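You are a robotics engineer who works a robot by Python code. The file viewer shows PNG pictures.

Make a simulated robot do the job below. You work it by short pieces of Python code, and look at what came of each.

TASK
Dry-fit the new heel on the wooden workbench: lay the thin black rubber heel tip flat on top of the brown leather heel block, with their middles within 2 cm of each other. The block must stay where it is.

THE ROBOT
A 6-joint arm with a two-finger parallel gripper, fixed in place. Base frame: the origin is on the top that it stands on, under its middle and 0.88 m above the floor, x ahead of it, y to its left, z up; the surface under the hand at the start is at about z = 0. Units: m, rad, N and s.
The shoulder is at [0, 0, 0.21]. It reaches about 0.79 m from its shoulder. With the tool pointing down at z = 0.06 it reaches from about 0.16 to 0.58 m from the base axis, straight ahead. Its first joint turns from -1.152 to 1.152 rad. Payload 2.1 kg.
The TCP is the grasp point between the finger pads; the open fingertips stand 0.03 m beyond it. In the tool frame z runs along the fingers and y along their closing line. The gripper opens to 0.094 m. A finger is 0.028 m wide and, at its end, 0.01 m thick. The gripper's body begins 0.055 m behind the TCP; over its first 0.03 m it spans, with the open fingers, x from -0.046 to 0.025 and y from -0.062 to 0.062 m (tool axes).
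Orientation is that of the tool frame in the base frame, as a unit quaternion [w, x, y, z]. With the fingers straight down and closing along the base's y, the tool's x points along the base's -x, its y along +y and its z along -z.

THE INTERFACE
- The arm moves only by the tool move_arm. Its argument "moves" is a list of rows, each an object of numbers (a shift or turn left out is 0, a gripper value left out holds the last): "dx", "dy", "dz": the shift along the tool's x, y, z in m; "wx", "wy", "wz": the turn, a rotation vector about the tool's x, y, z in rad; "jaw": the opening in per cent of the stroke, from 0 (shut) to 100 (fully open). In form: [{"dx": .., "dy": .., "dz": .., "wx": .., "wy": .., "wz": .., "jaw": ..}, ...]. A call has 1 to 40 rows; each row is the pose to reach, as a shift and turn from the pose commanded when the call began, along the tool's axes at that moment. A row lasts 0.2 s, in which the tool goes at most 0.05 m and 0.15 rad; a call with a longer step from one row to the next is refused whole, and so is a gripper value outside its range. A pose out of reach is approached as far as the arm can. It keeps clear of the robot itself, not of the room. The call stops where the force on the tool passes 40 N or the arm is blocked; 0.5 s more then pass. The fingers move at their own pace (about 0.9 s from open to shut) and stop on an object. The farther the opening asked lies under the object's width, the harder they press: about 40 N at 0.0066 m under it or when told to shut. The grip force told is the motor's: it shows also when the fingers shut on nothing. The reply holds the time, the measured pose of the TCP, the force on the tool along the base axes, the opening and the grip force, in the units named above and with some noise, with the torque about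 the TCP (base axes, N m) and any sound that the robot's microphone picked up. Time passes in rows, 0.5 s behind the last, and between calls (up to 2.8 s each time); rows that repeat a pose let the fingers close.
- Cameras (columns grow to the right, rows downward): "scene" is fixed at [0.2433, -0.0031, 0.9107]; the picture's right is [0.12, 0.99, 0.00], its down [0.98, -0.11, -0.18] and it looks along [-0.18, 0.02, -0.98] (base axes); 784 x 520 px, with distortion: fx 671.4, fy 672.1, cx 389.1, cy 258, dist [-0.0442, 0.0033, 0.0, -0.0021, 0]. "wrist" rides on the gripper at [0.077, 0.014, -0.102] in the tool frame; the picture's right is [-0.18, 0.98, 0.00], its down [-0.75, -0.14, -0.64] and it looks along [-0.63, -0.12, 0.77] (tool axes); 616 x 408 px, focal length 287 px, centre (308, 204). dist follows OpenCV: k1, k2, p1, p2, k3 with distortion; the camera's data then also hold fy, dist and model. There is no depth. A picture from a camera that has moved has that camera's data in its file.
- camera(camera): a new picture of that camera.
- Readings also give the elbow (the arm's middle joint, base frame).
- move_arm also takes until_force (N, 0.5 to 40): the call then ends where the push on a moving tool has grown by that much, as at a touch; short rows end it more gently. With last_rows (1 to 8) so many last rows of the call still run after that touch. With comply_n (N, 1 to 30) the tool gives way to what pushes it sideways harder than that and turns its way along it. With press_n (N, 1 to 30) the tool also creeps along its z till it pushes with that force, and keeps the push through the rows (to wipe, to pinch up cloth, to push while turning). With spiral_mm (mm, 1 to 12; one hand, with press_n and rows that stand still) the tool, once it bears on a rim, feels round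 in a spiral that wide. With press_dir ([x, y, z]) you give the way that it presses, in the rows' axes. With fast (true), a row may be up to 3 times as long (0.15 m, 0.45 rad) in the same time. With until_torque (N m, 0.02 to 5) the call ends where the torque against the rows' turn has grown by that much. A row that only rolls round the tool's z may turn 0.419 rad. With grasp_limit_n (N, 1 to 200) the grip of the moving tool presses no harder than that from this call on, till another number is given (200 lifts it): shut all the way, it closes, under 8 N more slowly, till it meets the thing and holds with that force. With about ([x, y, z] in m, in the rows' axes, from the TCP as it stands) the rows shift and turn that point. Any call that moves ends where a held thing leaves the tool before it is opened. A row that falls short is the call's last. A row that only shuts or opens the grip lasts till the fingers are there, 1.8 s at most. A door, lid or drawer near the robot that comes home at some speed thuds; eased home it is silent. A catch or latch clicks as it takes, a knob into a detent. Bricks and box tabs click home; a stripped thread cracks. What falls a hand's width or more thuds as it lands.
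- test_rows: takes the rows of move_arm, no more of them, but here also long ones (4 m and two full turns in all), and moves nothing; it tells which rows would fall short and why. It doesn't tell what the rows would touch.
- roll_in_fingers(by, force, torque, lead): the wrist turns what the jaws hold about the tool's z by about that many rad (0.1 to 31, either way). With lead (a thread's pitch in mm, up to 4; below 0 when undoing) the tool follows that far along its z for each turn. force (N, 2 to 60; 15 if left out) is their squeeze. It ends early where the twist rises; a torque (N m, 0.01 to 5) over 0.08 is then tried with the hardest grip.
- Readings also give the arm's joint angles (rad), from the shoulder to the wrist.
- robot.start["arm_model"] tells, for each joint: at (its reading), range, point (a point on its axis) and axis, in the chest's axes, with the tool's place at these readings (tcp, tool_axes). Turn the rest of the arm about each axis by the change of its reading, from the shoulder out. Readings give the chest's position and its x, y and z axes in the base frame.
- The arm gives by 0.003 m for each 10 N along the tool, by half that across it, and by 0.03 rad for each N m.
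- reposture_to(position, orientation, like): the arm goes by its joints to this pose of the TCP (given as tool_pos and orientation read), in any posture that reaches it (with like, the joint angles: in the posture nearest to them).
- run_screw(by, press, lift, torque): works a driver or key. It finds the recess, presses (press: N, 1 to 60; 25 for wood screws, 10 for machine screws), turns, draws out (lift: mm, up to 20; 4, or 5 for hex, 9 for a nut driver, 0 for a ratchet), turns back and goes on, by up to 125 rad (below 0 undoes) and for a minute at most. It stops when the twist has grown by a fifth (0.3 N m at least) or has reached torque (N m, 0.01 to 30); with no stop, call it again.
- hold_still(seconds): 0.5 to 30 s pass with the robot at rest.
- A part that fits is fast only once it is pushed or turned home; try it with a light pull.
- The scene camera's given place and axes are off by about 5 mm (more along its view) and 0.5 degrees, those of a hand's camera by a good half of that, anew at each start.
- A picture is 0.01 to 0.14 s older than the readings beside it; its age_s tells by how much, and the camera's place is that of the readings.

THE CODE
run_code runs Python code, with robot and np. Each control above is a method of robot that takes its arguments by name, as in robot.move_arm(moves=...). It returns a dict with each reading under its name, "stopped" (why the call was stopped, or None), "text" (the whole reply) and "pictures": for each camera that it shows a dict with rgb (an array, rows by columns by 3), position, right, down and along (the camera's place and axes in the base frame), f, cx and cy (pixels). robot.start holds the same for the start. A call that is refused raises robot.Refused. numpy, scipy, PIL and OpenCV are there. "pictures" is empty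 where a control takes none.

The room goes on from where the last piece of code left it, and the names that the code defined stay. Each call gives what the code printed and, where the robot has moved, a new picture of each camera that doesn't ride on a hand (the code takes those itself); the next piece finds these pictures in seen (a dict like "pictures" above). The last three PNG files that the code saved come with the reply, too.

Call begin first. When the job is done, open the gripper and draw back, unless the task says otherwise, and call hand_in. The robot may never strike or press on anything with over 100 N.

Request:
begin()

```text
The code runs in /workdir/runs/start0.
clock: 0.0
tool_pos: [0.3227, 0.1624, 0.2574]
orientation: [0.0, 0.0, 1.0, -0.001]
wrist_force: [-0.5, 0.7, 0.2]
wrist_torque: [-0.02, 0.0, 0.04]
finger_gap: 0.0941
finger_force: 0.0
joint angles: [-0.464, 0.045, 0.0, 1.595, 0.0, 1.571, 0.464]
elbow: [0.0088, 0.0064, 0.4609]
chest position: [-0.0002, 0.0004, 0.2109]
chest axes: [[1.0, 0.0004, 0.0], [-0.0004, 1.0, 0.0], [0.0, 0.0, 1.0]]
at 0 s; pictures: scene
```

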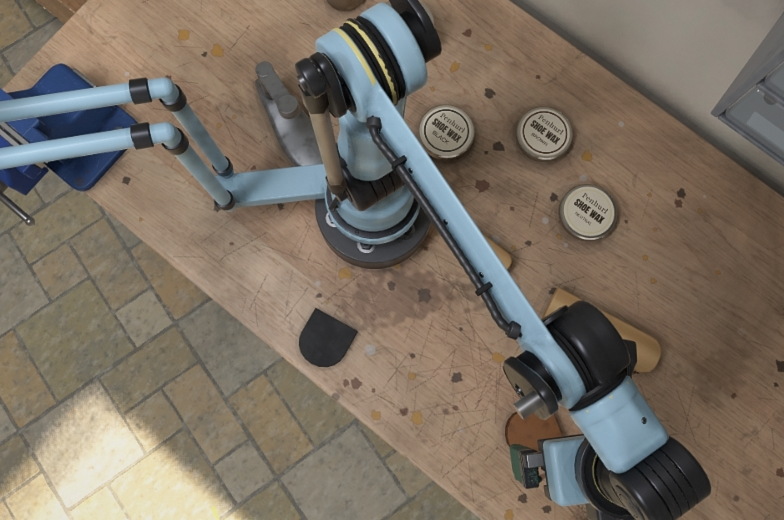

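```python
from PIL import Image
import cv2
print({k:v for k,v in robot.start.items() if k not in('pictures',)})
r=robot.camera(camera="wrist")
print(r.keys())
p=r['pictures']['wrist']
print({k:v for k,v in p.items() if k!='rgb'})
Image.fromarray(p['rgb']).resize((1232,816),Image.LANCZOS).save('w.png')
s=robot.start['pictures']['scene']
print({k:v for k,v in s.items() if k!='rgb'})
Image.fromarray(s['rgb']).resize((1568,1040),Image.LANCZOS).save('s.png')
```

```text
{'stopped': None, 'text': 'clock: 0.0\ntool_pos: [0.3227, 0.1624, 0.2574]\norientation: [0.0, 0.0, 1.0, -0.001]\nwrist_force: [-0.5, 0.7, 0.2]\nwrist_torque: [-0.02, 0.0, 0.04]\nfinger_gap: 0.0941\nfinger_force: 0.0\njoint angles: [-0.464, 0.045, 0.0, 1.595, 0.0, 1.571, 0.464]\nelbow: [0.0088, 0.0064, 0.4609]\nchest position: [-0.0002, 0.0004, 0.2109]\nchest axes: [[1.0, 0.0004, 0.0], [-0.0004, 1.0, 0.0], [0.0, 0.0, 1.0]]', 'clock': 0.0, 'tool_pos': [0.3227, 0.1624, 0.2574], 'orientation': [0.0, 0.0, 1.0, -0.001], 'wrist_force': [-0.5, 0.7, 0.2], 'wrist_torque': [-0.02, 0.0, 0.04], 'finger_gap': 0.0941, 'finger_force': 0.0, 'joint angles': [-0.464, 0.045, 0.0, 1.595, 0.0, 1.571, 0.464], 'elbow': [0.0088, 0.0064, 0.4609], 'chest position': [-0.0002, 0.0004, 0.2109], 'chest axes': [[1.0, 0.0004, 0.0], [-0.0004, 1.0, 0.0], [0.0, 0.0, 1.0]], 'arm_model': {'at': [-0.46461, 0.04555, 0.0, 1.59436, -0.00017, 1.57062, 0.46426], 'range': [[-1.11701, 1.11701], [-0.90757, 1.46608], [0.0, 0.0], [0.48869, 2.9147], [-2.86234, 2.86234], [-2.00713, 2.00713], [-3.00197, 3.00197]], 'point': [[0.0, 0.0, -0.11], [0.0, 0.0, 0.0], [0.003, 0.0015, 0.0749], [0.0102, 0.0051, 0.2498], [0.2336, 0.1171, 0.2439], [0.323, 0.1619, 0.2439], [0.323, 0.1619, 0.1829]], 'axis': [[0.0, 0.0, -1.0], [0.0, 0.0, 0.0], [0.0, 0.0, 0.0], [0.0, 0.0, 0.0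], [0.894, 0.4481, 0.0], [-0.4481, 0.894, -0.0001], [0.0002, 0.0, -1.0]], 'slides': [False, False, False, False, False, False, False], 'tcp': [0.323, 0.1619, 0.0479], 'tool_axes': [[-1.0, -0.0004, -0.0002], [-0.0004, 1.0, 0.0], [0.0002, 0.0, -1.0]]}}
dict_keys(['stopped', 'text', 'taken', 'pictures'])
{'position': array([0.2465, 0.1758, 0.3591]), 'right': array([ 1.832e-01,  9.831e-01, -6.000e-04]), 'down': array([ 0.7538, -0.14  ,  0.6419]), 'along': array([ 0.6311, -0.1181, -0.7667]), 'f': 287.3, 'cx': 308.0, 'cy': 204.0, 'age_s': 0.05}
{'position': array([ 0.2433, -0.0031,  0.9107]), 'right': array([0.1152, 0.9933, 0.    ]), 'down': array([ 0.9765, -0.1132, -0.1834]), 'along': array([-0.1822,  0.0211, -0.983 ]), 'f': 671.4, 'cx': 389.1, 'cy': 258.0, 'fy': 672.1, 'dist': array([-0.0442,  0.0033,  0.    , -0.0021,  0.    ]), 'model': 'radial', 'age_s': 0.03}
at 0 s; pictures: w.png, s.png
```

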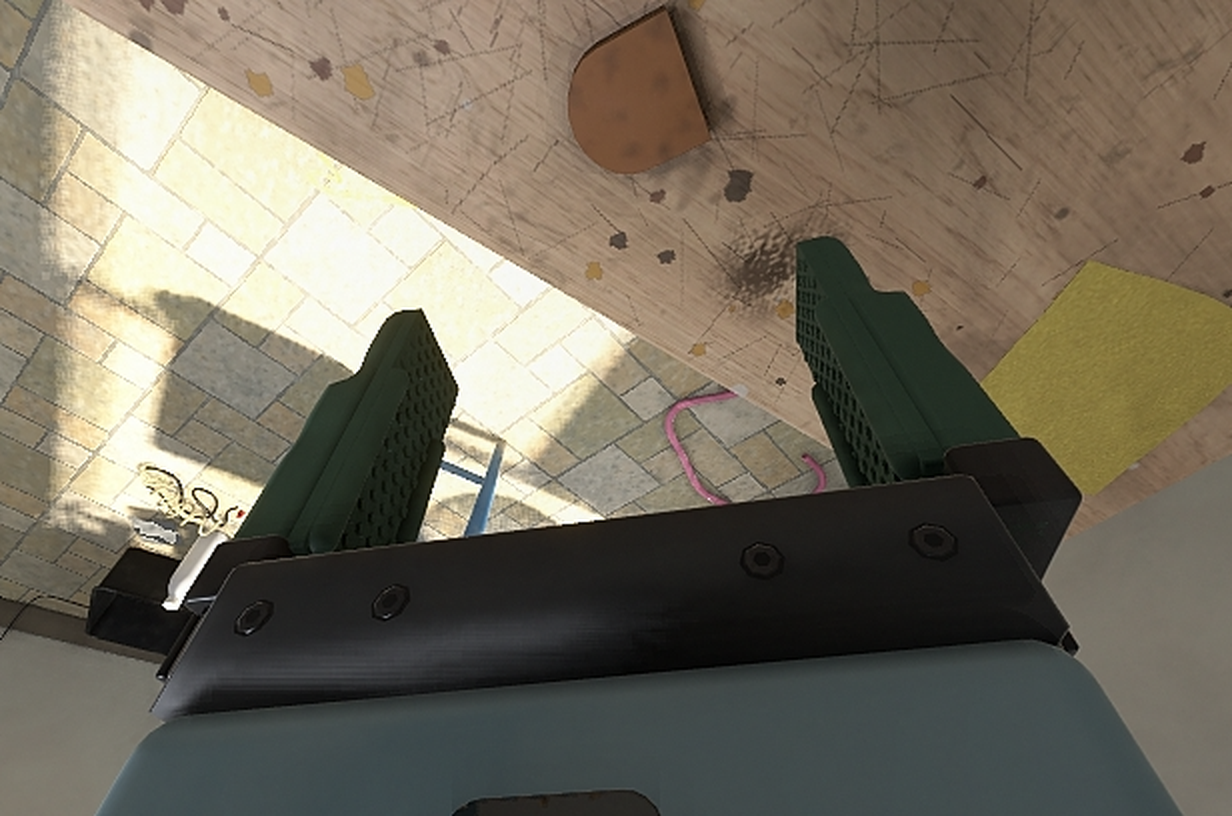

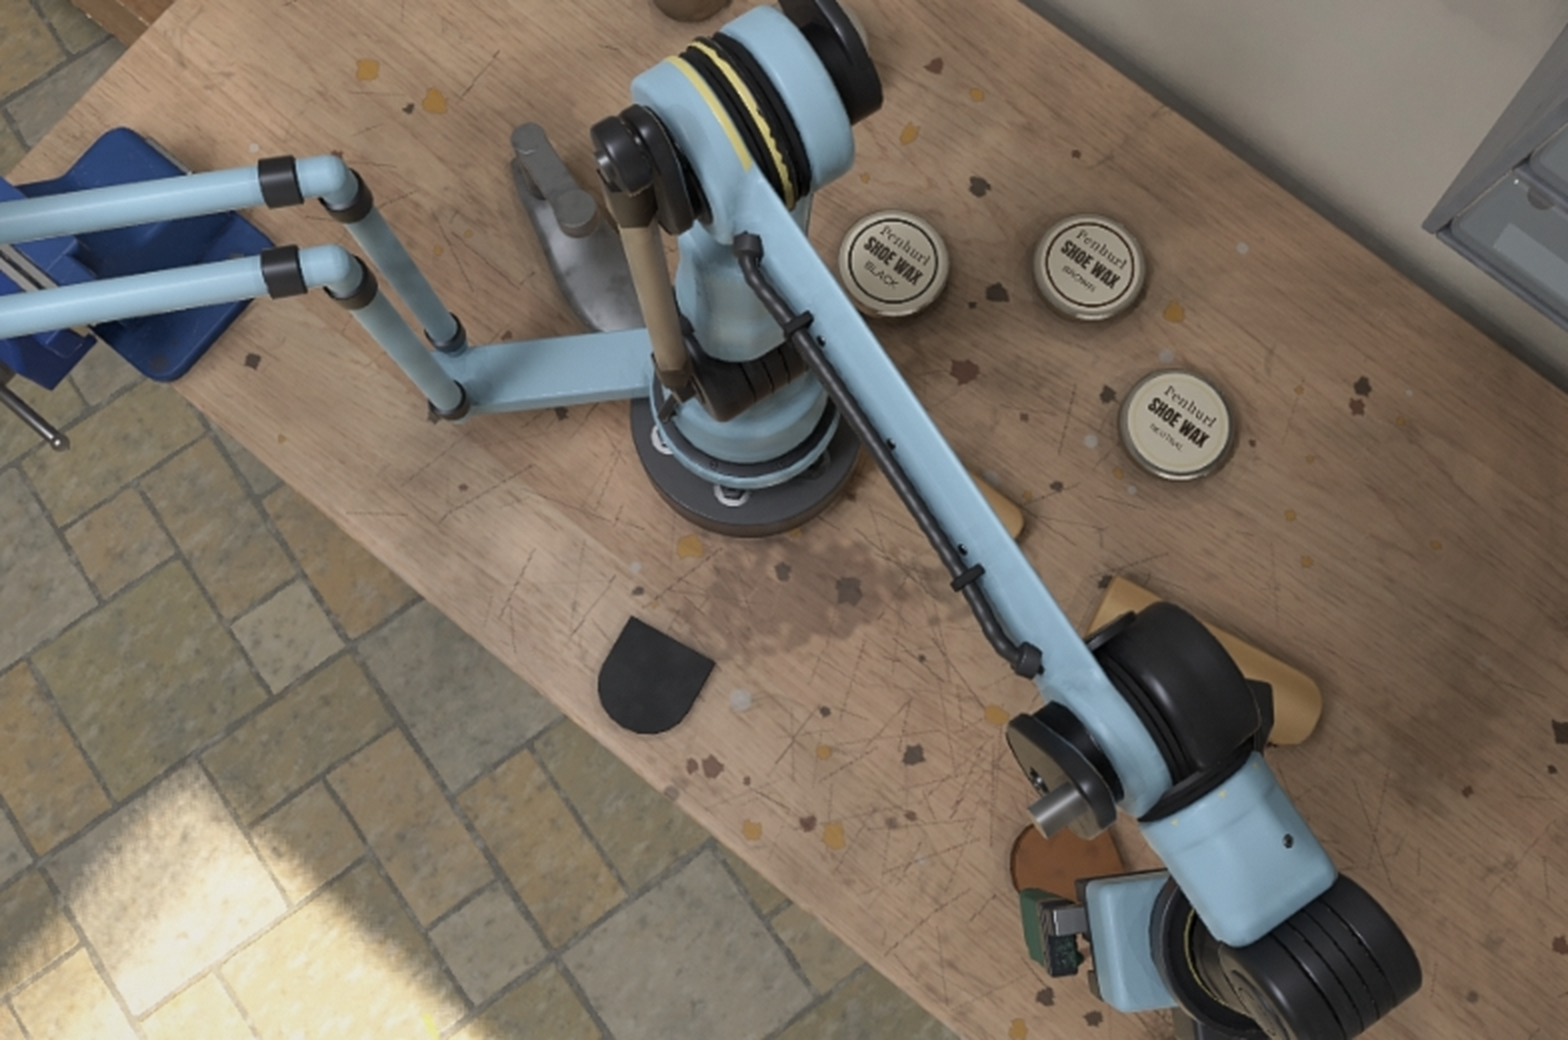

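```python
from scipy.spatial.transform import Rotation as Rot
def ray(p,u,v):
    fx=p['f']; fy=p.get('fy',fx)
    if 'dist' in p:
        K=np.array([[fx,0,p['cx']],[0,fy,p['cy']],[0,0,1.]])
        x,y=cv2.undistortPoints(np.array([[[u,v]]],float),K,np.array(p['dist'],float))[0,0]
    else:
        x=(u-p['cx'])/fx;y=(v-p['cy'])/fy
    d=np.array(p['right'])*x+np.array(p['down'])*y+np.array(p['along'])
    return np.array(p['position']),d/np.linalg.norm(d)
def bp(p,u,v,z=0):
    o,d=ray(p,u,v); return o+d*(z-o[2])/d[2]
def proj(p,X):
    d=np.array(X,float)-p['position']
    x=d@p['right']/(d@p['along']); y=d@p['down']/(d@p['along'])
    if 'dist' in p:
        k1,k2,p1,p2,k3=p['dist']; r2=x*x+y*y; c=1+k1*r2+k2*r2*r2+k3*r2**3
        x,y=x*c+2*p1*x*y+p2*(r2+2*x*x), y*c+p1*(r2+2*y*y)+2*p2*x*y
    return np.array([p['cx']+p['f']*x,p['cy']+p.get('fy',p['f'])*y])
def crop(p,u0,v0,u1,v1,k,name):
    Image.fromarray(p['rgb'][v0:v1,u0:u1]).resize(((u1-u0)*k,(v1-v0)*k),Image.BICUBIC).save(name)
S0=s;W0=p
for n,(u,v) in dict(c1=(632,617),c2=(715,663),bot=(640,734),left=(598,685),mid=(652,678)).items():
    print(n,bp(s,u/2,v/2,0.004).round(4))
for z in (0.01,0.02,0.03):
  print(z,[bp(p,u/2,v/2,z).round(4) for (u,v) in [(666,10),(710,138),(568,100),(635,174),(635,95)]])
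for u,v in [(180,390),(560,715),(960,1040)]: print('edge',bp(s,u/2,v/2,0).round(3))
crop(s,280,290,380,380,9,'a.png')
crop(p,260,0,380,100,8,'b.png')
```

```text
c1 [ 0.1329 -0.09    0.004 ]
c2 [ 0.1703 -0.0375  0.004 ]
bot [ 0.2115 -0.0922  0.004 ]
left [ 0.1759 -0.1171  0.004 ]
mid [ 0.1754 -0.0806  0.004 ]
0.01 [array([0.2825, 0.1944, 0.01  ]), array([0.3468, 0.2113, 0.01  ]), array([0.313 , 0.1365, 0.01  ]), array([0.3586, 0.1661, 0.01  ]), array([0.3173, 0.1729, 0.01  ])]
0.02 [array([0.2815, 0.1938, 0.02  ]), array([0.3439, 0.2102, 0.02  ]), array([0.3111, 0.1376, 0.02  ]), array([0.3554, 0.1664, 0.02  ]), array([0.3153, 0.173 , 0.02  ])]
0.03 [array([0.2804, 0.1933, 0.03  ]), array([0.341 , 0.2092, 0.03  ]), array([0.3092, 0.1387, 0.03  ]), array([0.3522, 0.1667, 0.03  ]), array([0.3133, 0.173 , 0.03  ])]
edge [-0.064 -0.393  0.   ]
edge [ 0.193 -0.145  0.   ]
edge [0.431 0.094 0.   ]
at 0 s; pictures: a.png, b.png
```

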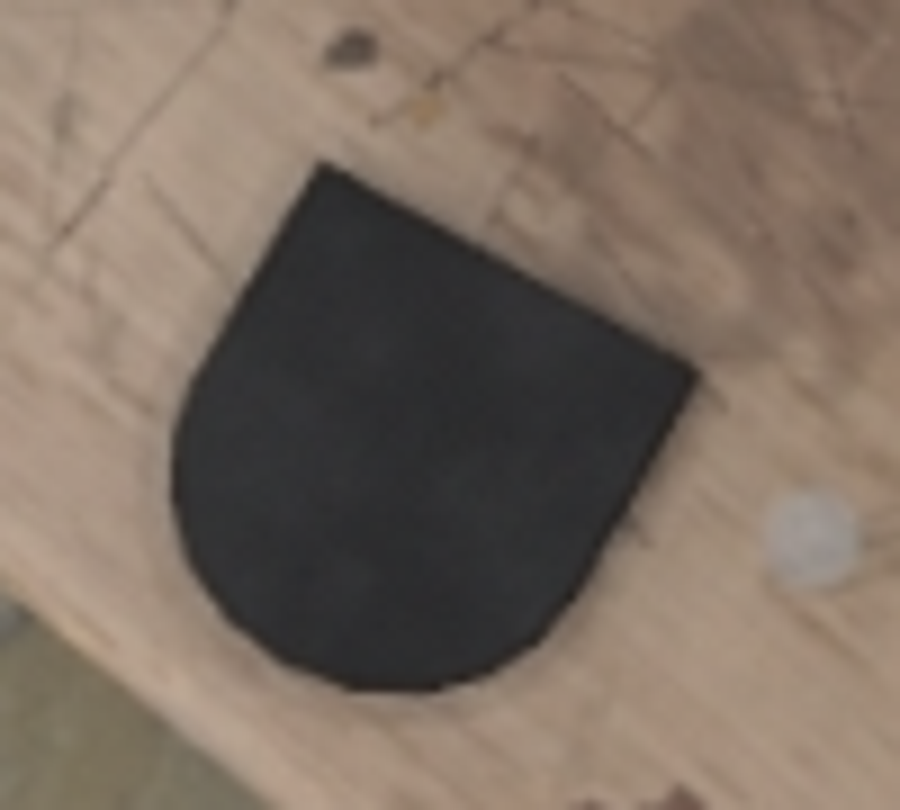

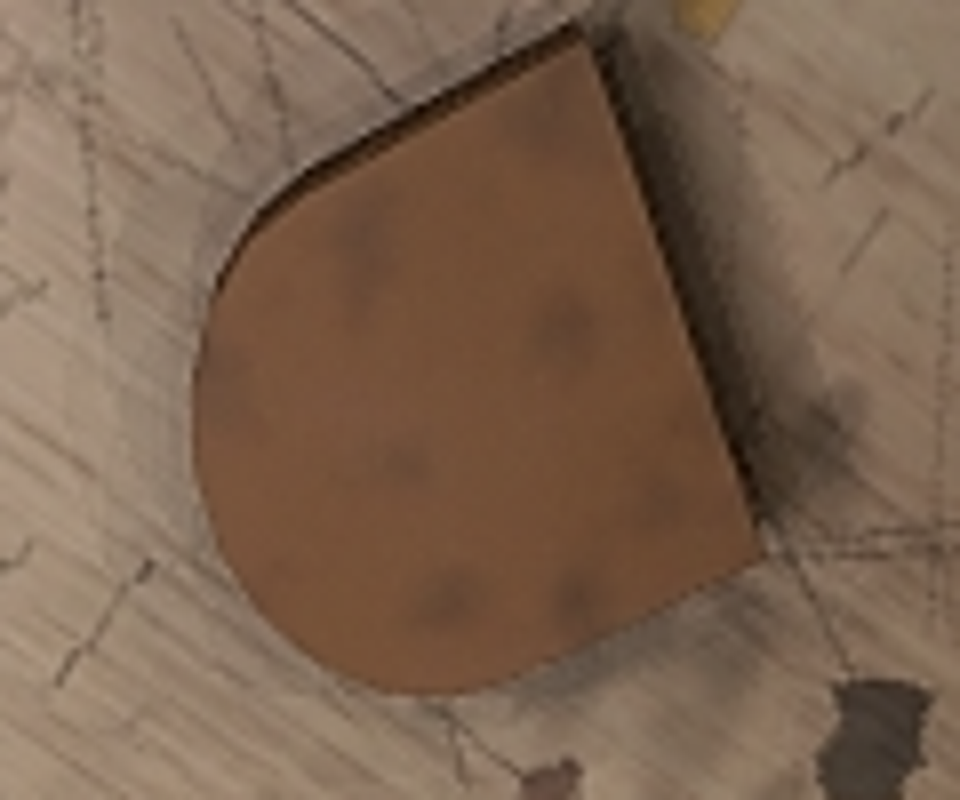

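```python
def q2R(q): return Rot.from_quat([q[1],q[2],q[3],q[0]])
def Rdown(yaw): return Rot.from_euler('z',yaw,degrees=True)*Rot.from_matrix(np.diag([-1.,1,-1]))
cur={'p':np.array(robot.start['tool_pos']),'R':q2R(robot.start['orientation'])}
def mkrows(P,R,jaw=None,step=0.03,astep=0.1,p0=None,R0=None,hold=0):
    p0=cur['p'] if p0 is None else p0; R0=cur['R'] if R0 is None else R0
    d=R0.inv().apply(np.array(P,float)-p0); w=(R0.inv()*R).as_rotvec()
    n=max(1,int(np.ceil(max(np.linalg.norm(d)/step,np.linalg.norm(w)/astep))))
    rows=[]
    for i in list(range(1,n+1))+[n]*hold:
        t=i/n
        r=dict(zip(['dx','dy','dz','wx','wy','wz'],[float(x) for x in np.r_[d*t,w*t]]))
        if jaw is not None: r['jaw']=float(jaw)
        rows.append(r)
    return rows
def go(P,R,jaw=None,step=0.03,astep=0.1,hold=1,show=True,**kw):
    r=robot.move_arm(moves=mkrows(P,R,jaw,step,astep,hold=hold),**kw)
    if r['stopped'] is None:
        cur['p']=np.array(P,float);cur['R']=R
    else:
        cur['p']=np.array(r['tool_pos']);cur['R']=q2R(r['orientation'])
    if show: print(r['text'])
    return r
def wpic(name='w.png',k=2):
    p=robot.camera(camera='wrist')['pictures']['wrist']
    Image.fromarray(p['rgb']).resize((616*k,408*k),Image.LANCZOS).save(name); return p
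for P,yaw in [((0.24,-0.08,0.2),-35.5),((0.175,-0.081,0.15),-35.5),((0.175,-0.081,0.1),-35.5),((0.175,-0.081,0.03),-35.5),((0.175,-0.081,0.03),144.5)]:
    print(P,yaw,robot.test_rows(moves=mkrows(P,Rdown(yaw)))['text'])
```

```text
(0.24, -0.08, 0.2) -35.5 every row is in reach
(0.175, -0.081, 0.15) -35.5 every row is in reach
(0.175, -0.081, 0.1) -35.5 every row is in reach
(0.175, -0.081, 0.03) -35.5 every row is in reach
(0.175, -0.081, 0.03) 144.5 every row is in reach
at 0 s; pictures: scene
```

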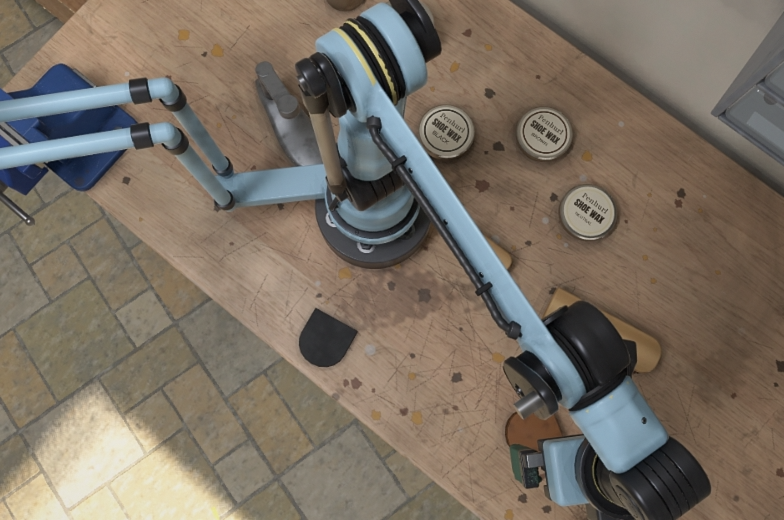

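```python
r=go((0.28,0.17,0.17),Rdown(0),show=False); W1=wpic('w1.png')
r=go((0.315,0.175,0.14),Rdown(-75.3)); W2=wpic('w2.png')
```

```text
clock: 4.7
tool_pos: [0.3172, 0.1752, 0.1401]
orientation: [0.001, 0.61, 0.792, 0.0]
wrist_force: [-0.1, 0.4, 0.7]
wrist_torque: [0.02, -0.03, -0.02]
finger_gap: 0.0941
finger_force: 0.0
joint angles: [-0.506, 0.169, 0.0, 2.073, -0.002, 1.573, 1.82]
elbow: [0.0385, 0.0221, 0.4572]
joints allow a turn about the tool's z of: [1.047, -4.712]
chest position: [-0.0002, 0.0004, 0.2109]
chest axes: [[1.0, 0.0, 0.0], [0.0, 1.0, 0.0], [0.0, 0.0, 1.0]]
at 5 s; pictures: scene, w1.png, w2.png
```

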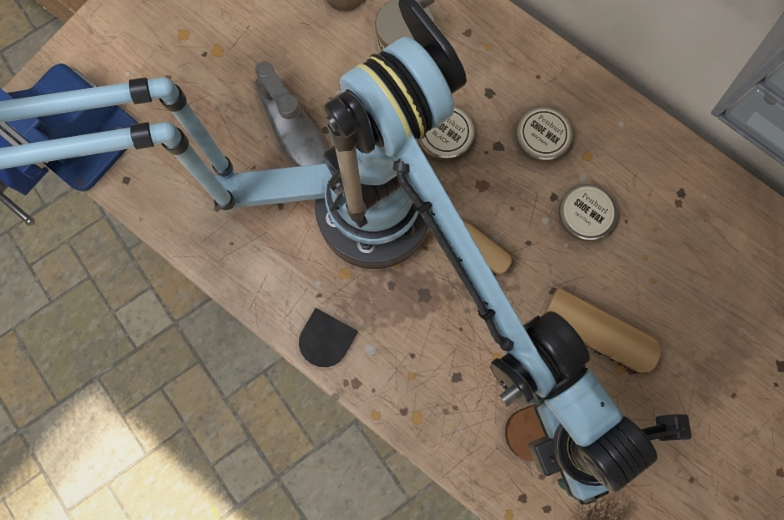

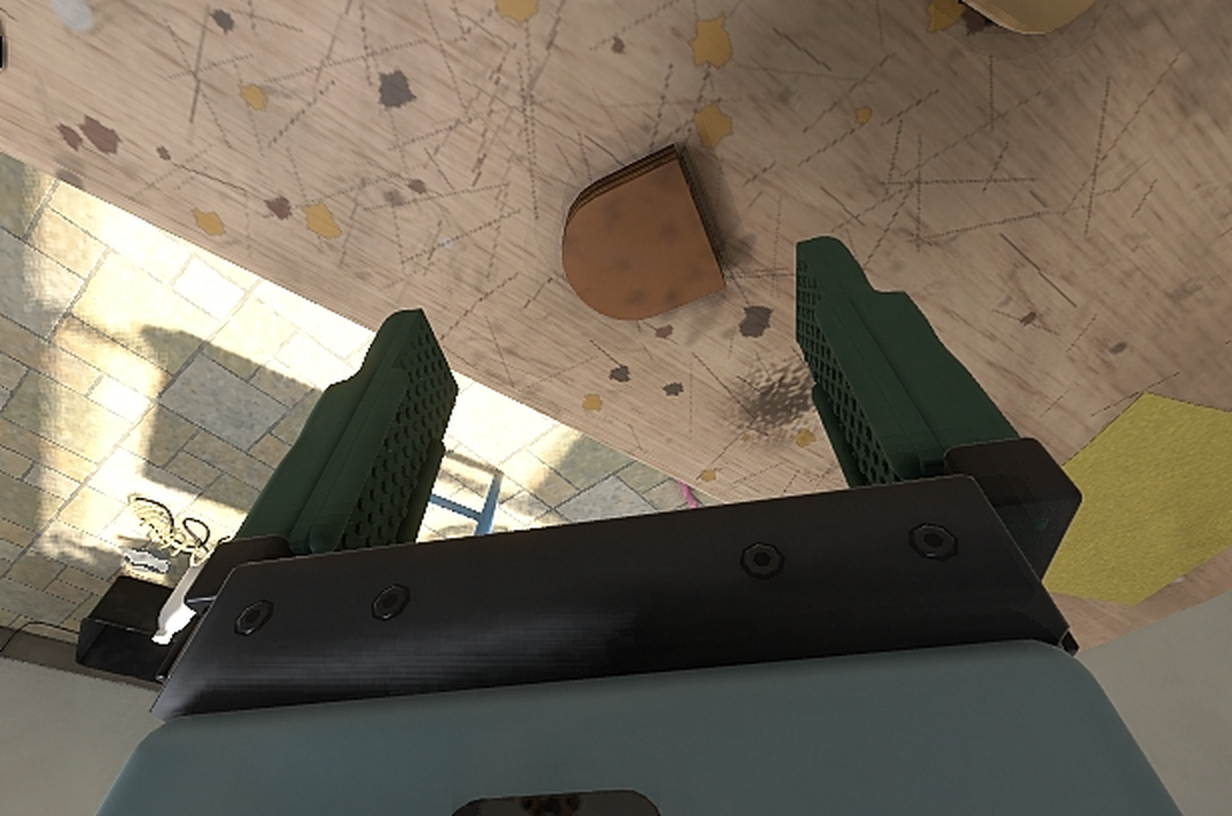

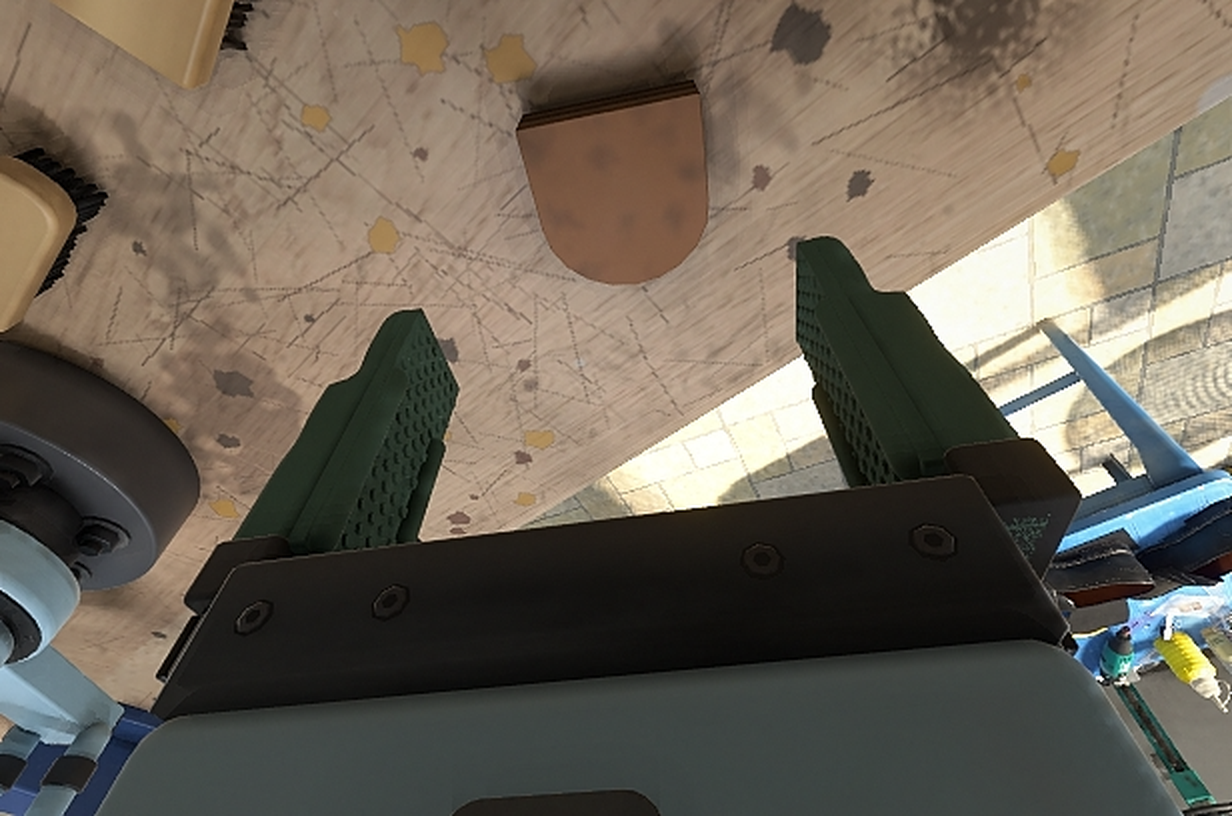

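```python
def tri(obs):
    A=np.zeros((3,3));b=np.zeros(3)
    for p,u,v in obs:
        o,d=ray(p,u,v);M=np.eye(3)-np.outer(d,d);A+=M;b+=M@o
    X=np.linalg.solve(A,b)
    return X.round(4),[ (proj(p,X)-[u,v]).round(1) for p,u,v in obs]
h=lambda p,u,v:(p,u/2-0.5,v/2-0.5)
print(tri([h(W0,666,10),h(W1,678,158),h(W2,517,129)]))
print(tri([h(W0,711,139),h(W1,725,287),h(W2,700,93)]))
# table spots
print(tri([h(W0,738,185),h(W1,755,321),h(W2,802,35)]))
print(tri([h(W0,657,196),h(W1,663,331),h(W2,761,178)]))
print(tri([h(W0,618,240),h(W1,620,373),h(W2,859,184)]))
r=go((0.26,0.03,0.17),Rdown(-50),show=False)
r=go((0.21,-0.09,0.15),Rdown(-35.5)); W3=wpic('w3.png')
```

```text
(array([0.2798, 0.1947, 0.0205]), [array([ 1.2, -1.6]), array([ 0.2, -0.8]), array([2.4, 2.7])])
(array([0.343 , 0.2108, 0.02  ]), [array([ 0.4, -0.9]), array([ 0.8, -1. ]), array([2. , 2.7])])
(array([ 0.3795,  0.2277, -0.0028]), [array([ 0.6, -0.6]), array([ 0.3, -0.8]), array([1.6, 2.4])])
(array([ 0.3768,  0.1772, -0.0029]), [array([ 0.4, -0.8]), array([ 0.3, -0.8]), array([1.8, 1.8])])
(array([ 0.4466,  0.145 , -0.079 ]), [array([3.6, 6.7]), array([ 3.2, -6.4]), array([-6. ,  9.4])])
clock: 7.9
tool_pos: [0.2113, -0.0915, 0.1507]
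orientation: [0.003, 0.303, 0.953, 0.005]
wrist_force: [0.8, 0.6, -0.9]
wrist_torque: [0.0, -0.05, 0.02]
finger_gap: 0.0941
finger_force: 0.1
joint angles: [0.415, -0.424, 0.0, 1.944, 0.01, 1.569, 0.202]
elbow: [-0.093, 0.0397, 0.4371]
joints allow a turn about the tool's z of: [2.793, -3.142]
chest position: [-0.0002, 0.0004, 0.2109]
chest axes: [[1.0, 0.0, 0.0], [0.0, 1.0, 0.0], [0.0, 0.0, 1.0]]
at 8 s; pictures: scene, w3.png
```

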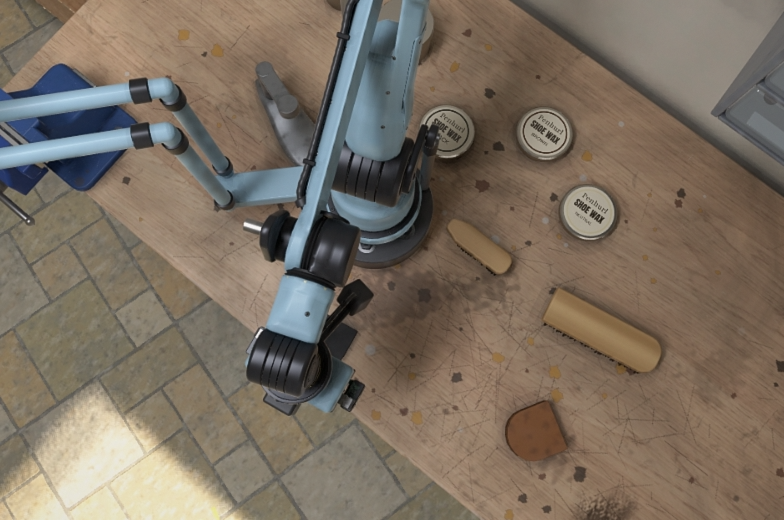

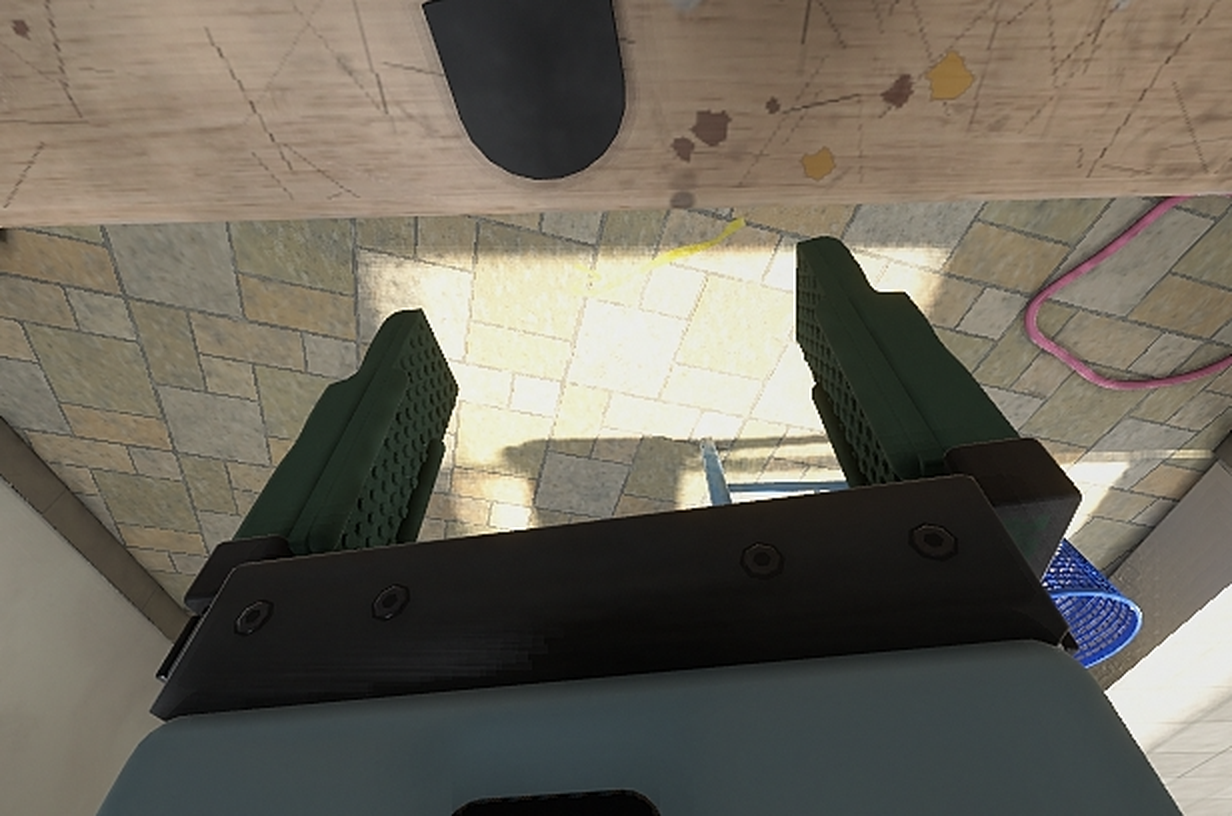

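```python
S1=seen['scene']
crop(S1,490,385,590,475,9,'a.png')
print([bp(W3,u/2-.5,v/2-.5,0.003).round(4) for u,v in [(423,5),(548,179),(625,90),(462,120)]])
r=go((0.177,-0.081,0.10),Rdown(-35.5),step=0.02,hold=2); W4=wpic('w4.png')
```

```text
[array([ 0.124 , -0.0971,  0.003 ]), array([ 0.1944, -0.113 ,  0.003 ]), array([ 0.1944, -0.0667,  0.003 ]), array([ 0.1552, -0.1189,  0.003 ])]
clock: 9.3
tool_pos: [0.1785, -0.0813, 0.1022]
orientation: [0.001, 0.305, 0.952, 0.002]
wrist_force: [0.0, 0.6, 0.6]
mean force: [-0.21, 0.3, -0.42]
wrist_torque: [0.0, 0.0, 0.0]
finger_gap: 0.0941
finger_force: 0.0
joint angles: [0.433, -0.485, 0.0, 2.136, 0.005, 1.569, 0.188]
elbow: [-0.1047, 0.0504, 0.4308]
joints allow a turn about the tool's z of: [2.793, -3.142]
chest position: [-0.0002, 0.0004, 0.2109]
chest axes: [[1.0, 0.0, 0.0], [0.0, 1.0, 0.0], [0.0, 0.0, 1.0]]
at 9 s; pictures: scene, a.png, w4.png
```

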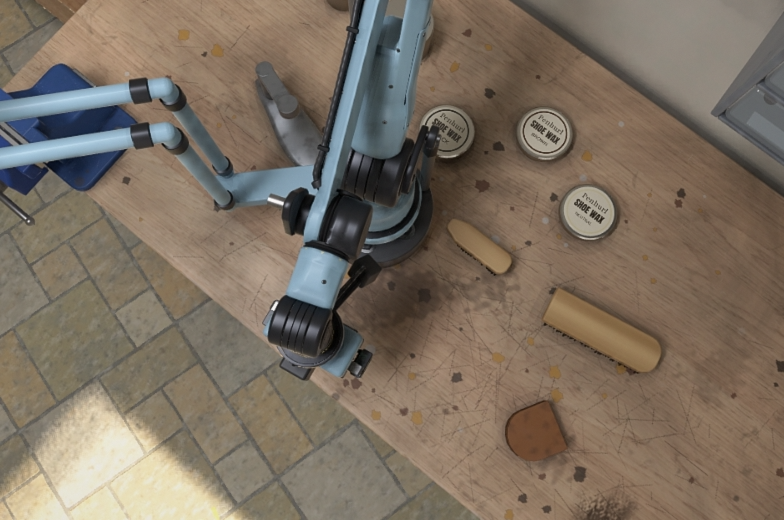

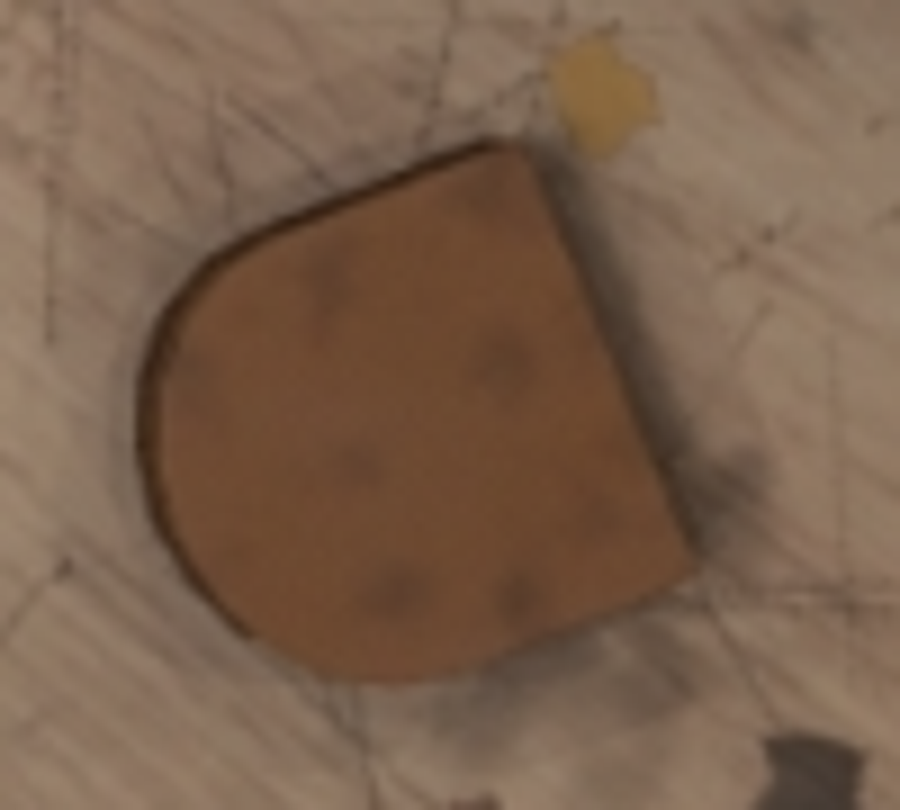

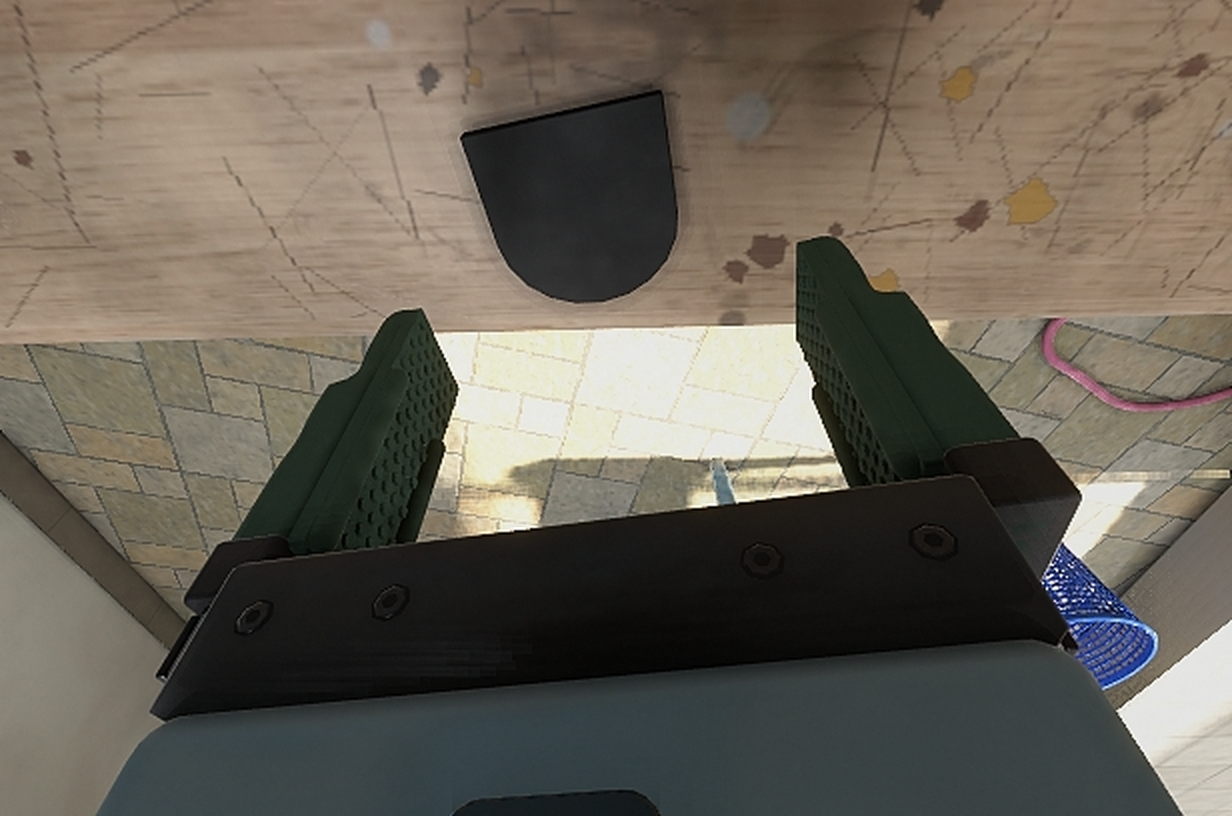

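```python
def outline(p,mask,seed,z):
    n,lab=cv2.connectedComponents(mask.astype(np.uint8))
    m=(lab==lab[seed[1],seed[0]]).astype(np.uint8)
    c=max(cv2.findContours(m,cv2.RETR_EXTERNAL,cv2.CHAIN_APPROX_NONE)[0],key=len)[:,0]
    P=np.array([bp(p,u,v,z)[:2] for u,v in c])
    M=cv2.moments((P*1000).astype(np.float32))
    cen=np.array([M['m10'],M['m01']])/M['m00']/1000
    rect=cv2.minAreaRect((P*1000).astype(np.float32))
    return P,cen,rect
for z in (0.002,0.005):
  P,cen,rect=outline(W4,W4['rgb'].max(2)<70,(290,100),z);print(z,cen,rect)
P,cen,rect=outline(S0,S0['rgb'].max(2)<90,(326,338),0.005);print('scene',cen,rect)
print([bp(W4,u/2-.5,v/2-.5,0.005).round(4) for u,v in [(461,138),(663,95)]])
def brown(p):
    a=cv2.GaussianBlur(p['rgb'],(3,3),0).astype(float)
    return ((a[...,0]-a[...,2])/(a[...,0]+1)>0.45)&(a[...,0]>85)
for p,seed in [(W0,(318,48)),(W1,(320,120)),(W2,(310,95)),(S1,(535,432))]:
    P,cen,rect=outline(p,brown(p),seed,0.022);print(cen,rect)
crop(W4,220,35,350,160,8,'a.png')
```

```text
0.002 [ 0.16686644 -0.08592296] ((169.1218719482422, -86.26905822753906), (69.20380401611328, 71.78563690185547), 55.12823486328125)
0.005 [ 0.16621041 -0.08500437] ((168.43212890625, -85.34527587890625), (68.16885375976562, 70.71206665039062), 55.128265380859375)
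scene [ 0.17541863 -0.08171895] ((177.86349487304688, -83.17599487304688), (66.89141845703125, 67.70520782470703), 54.96187210083008)
[array([ 0.1234, -0.0951,  0.005 ]), array([ 0.1612, -0.0418,  0.005 ])]
[0.31958772 0.17243723] ((320.35784912109375, 169.89439392089844), (64.95226287841797, 66.147705078125), 14.61560344696045)
[0.31959022 0.17224768] ((320.142333984375, 170.04722595214844), (65.2695541381836, 66.01078796386719), 15.286438941955566)
[0.31865193 0.18239264] ((317.5130920410156, 173.5443878173828), (63.67144012451172, 63.494937896728516), 14.419840812683105)
[0.32841618 0.17710744] ((329.10345458984375, 174.56539916992188), (65.63787841796875, 67.63179779052734), 13.814384460449219)
at 9 s; pictures: a.png
```

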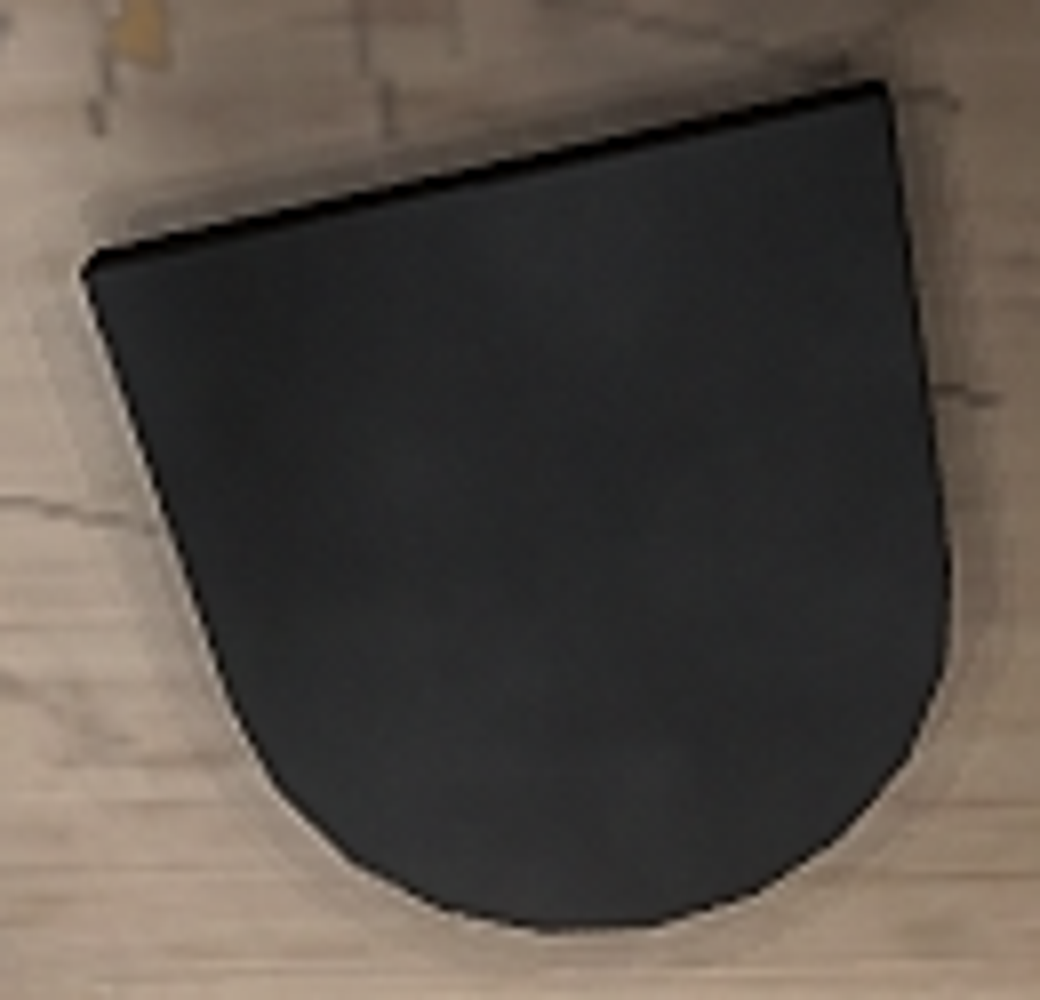

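```python
yaw=-35.0
ax=np.array([np.cos(np.radians(yaw)),np.sin(np.radians(yaw))])
G=np.array([0.1665,-0.0848])-0.004*ax
print(G)
print(robot.test_rows(moves=mkrows((G[0],G[1],0.025),Rdown(yaw),step=0.01))['text'])
r=go((G[0],G[1],0.055),Rdown(yaw),step=0.01,hold=2); W5=wpic('w5.png')
def toolpt(r,t): return np.array(r['tool_pos'])+q2R(r['orientation']).apply(t)
im=cv2.resize(W5['rgb'],None,fx=2,fy=2,interpolation=cv2.INTER_CUBIC)
for x in(-0.014,0,0.014):
    for y in(-0.047,0,0.047):
        u,v=proj(W5,toolpt(r,[x,y,0.03]));cv2.circle(im,(int(2*u+1),int(2*v+1)),3,(255,0,0),-1)
Image.fromarray(im).save('w5.png')
P,cen,rect=outline(W5,W5['rgb'].max(2)<70,(300,130),0.005);print(cen,rect)
```

```text
[ 0.16322339 -0.08250569]
every row is in reach
clock: 10.9
tool_pos: [0.1643, -0.0824, 0.0547]
orientation: [-0.003, 0.301, 0.954, 0.002]
wrist_force: [-0.3, 0.2, -1.0]
mean force: [-0.44, -0.22, -0.03]
wrist_torque: [-0.03, 0.02, 0.0]
finger_gap: 0.0941
finger_force: 0.1
joint angles: [0.468, -0.258, 0.0, 2.508, 0.003, 1.576, 0.143]
elbow: [-0.0567, 0.0284, 0.4534]
joints allow a turn about the tool's z of: [2.793, -3.142]
chest position: [-0.0002, 0.0004, 0.2109]
chest axes: [[1.0, 0.0, 0.0], [0.0, 1.0, 0.0], [0.0, 0.0, 1.0]]
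[ 0.35259171 -0.26972173] ((308.933837890625, -230.07061767578125), (1014.9041748046875, 549.3631591796875), 44.27472686767578)
at 11 s; pictures: scene, w5.png
```

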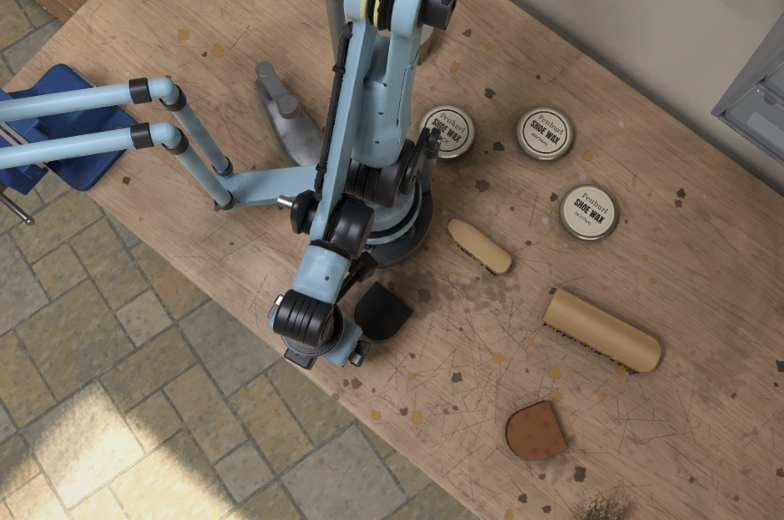

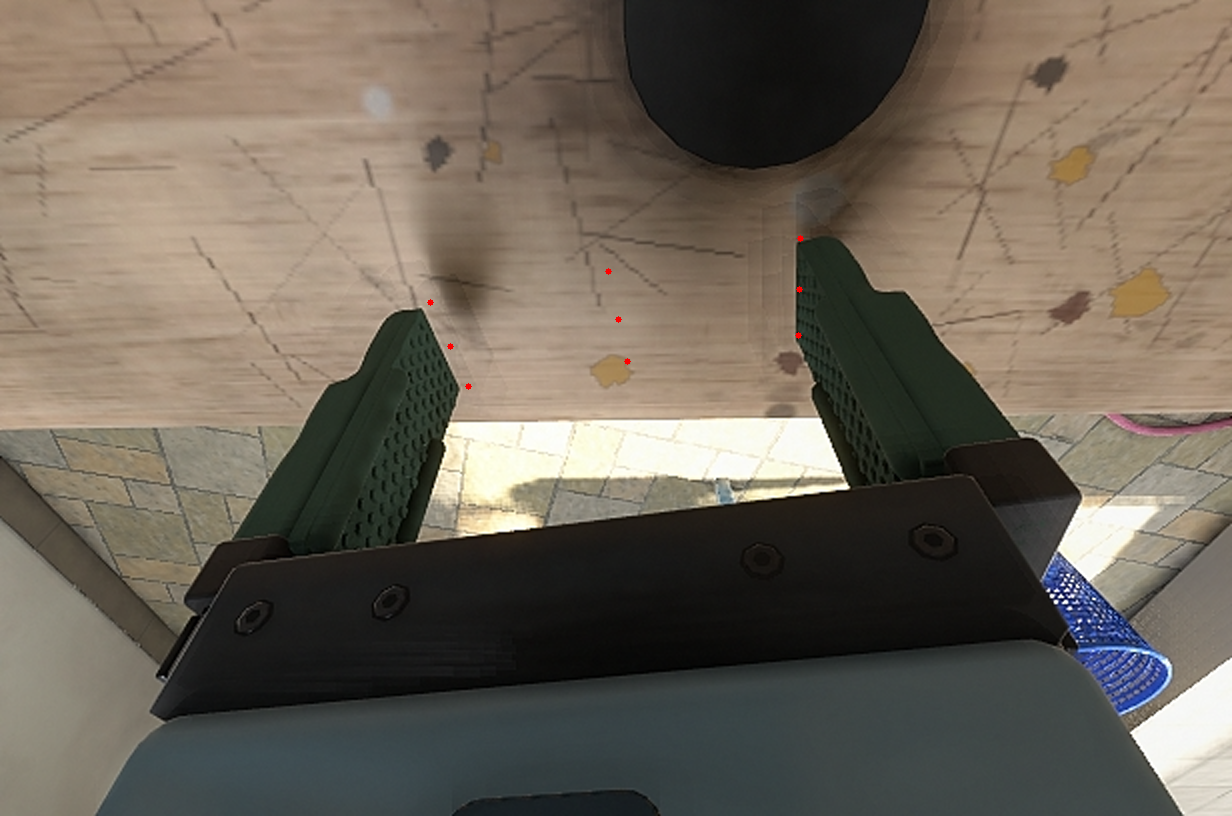

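```python
S2=seen['scene']
r=go((G[0]+0.01,G[1]-0.005,0.12),Rdown(yaw),step=0.02,hold=1,show=False)
r=go((0.20,-0.12,0.15),Rdown(yaw),step=0.02,hold=2)
S3=robot.camera(camera='scene')['pictures']['scene']
print(robot.hold_still(seconds=2)['text'])
S4=robot.camera(camera='scene')['pictures']['scene']
for S in (S3,S4):
    P,cen,rect=outline(S,S['rgb'].max(2)<60,(385,312),0.005);print('scene',cen,rect)
crop(S4,320,240,450,360,8,'a.png')
W6=wpic('w6.png')
```

```text
clock: 13.3
tool_pos: [0.2026, -0.1227, 0.1504]
orientation: [-0.003, 0.302, 0.953, 0.002]
wrist_force: [-0.3, -0.1, 0.4]
mean force: [-0.02, -0.11, 0.63]
wrist_torque: [0.01, -0.02, 0.0]
finger_gap: 0.0941
finger_force: 0.1
joint angles: [0.548, -0.387, 0.0, 1.963, 0.003, 1.578, 0.065]
elbow: [-0.083, 0.0495, 0.441]
joints allow a turn about the tool's z of: [2.793, -2.967]
chest position: [-0.0002, 0.0004, 0.2109]
chest axes: [[1.0, 0.0, 0.0], [0.0, 1.0, 0.0], [0.0, 0.0, 1.0]]
clock: 15.3
tool_pos: [0.2025, -0.1224, 0.1503]
orientation: [-0.004, 0.301, 0.954, 0.002]
wrist_force: [-0.3, 0.2, -0.1]
mean force: [0.07, -0.03, 0.06]
wrist_torque: [0.0, 0.03, 0.0]
finger_gap: 0.0941
finger_force: 0.1
joint angles: [0.546, -0.389, 0.0, 1.963, 0.003, 1.576, 0.065]
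elbow: [-0.083, 0.0495, 0.441]
chest position: [-0.0002, 0.0004, 0.2109]
chest axes: [[1.0, 0.0, 0.0], [0.0, 1.0, 0.0], [0.0, 0.0, 1.0]]
scene [ 0.1495415  -0.00292355] ((150.94158935546875, -3.2389068603515625), (70.35723876953125, 72.28256225585938), 43.997501373291016)
scene [ 0.14944795 -0.00283241] ((149.59616088867188, -3.4602394104003906), (69.70922088623047, 73.65660858154297), 41.38282012939453)
at 15 s; pictures: scene, a.png, w6.png
```

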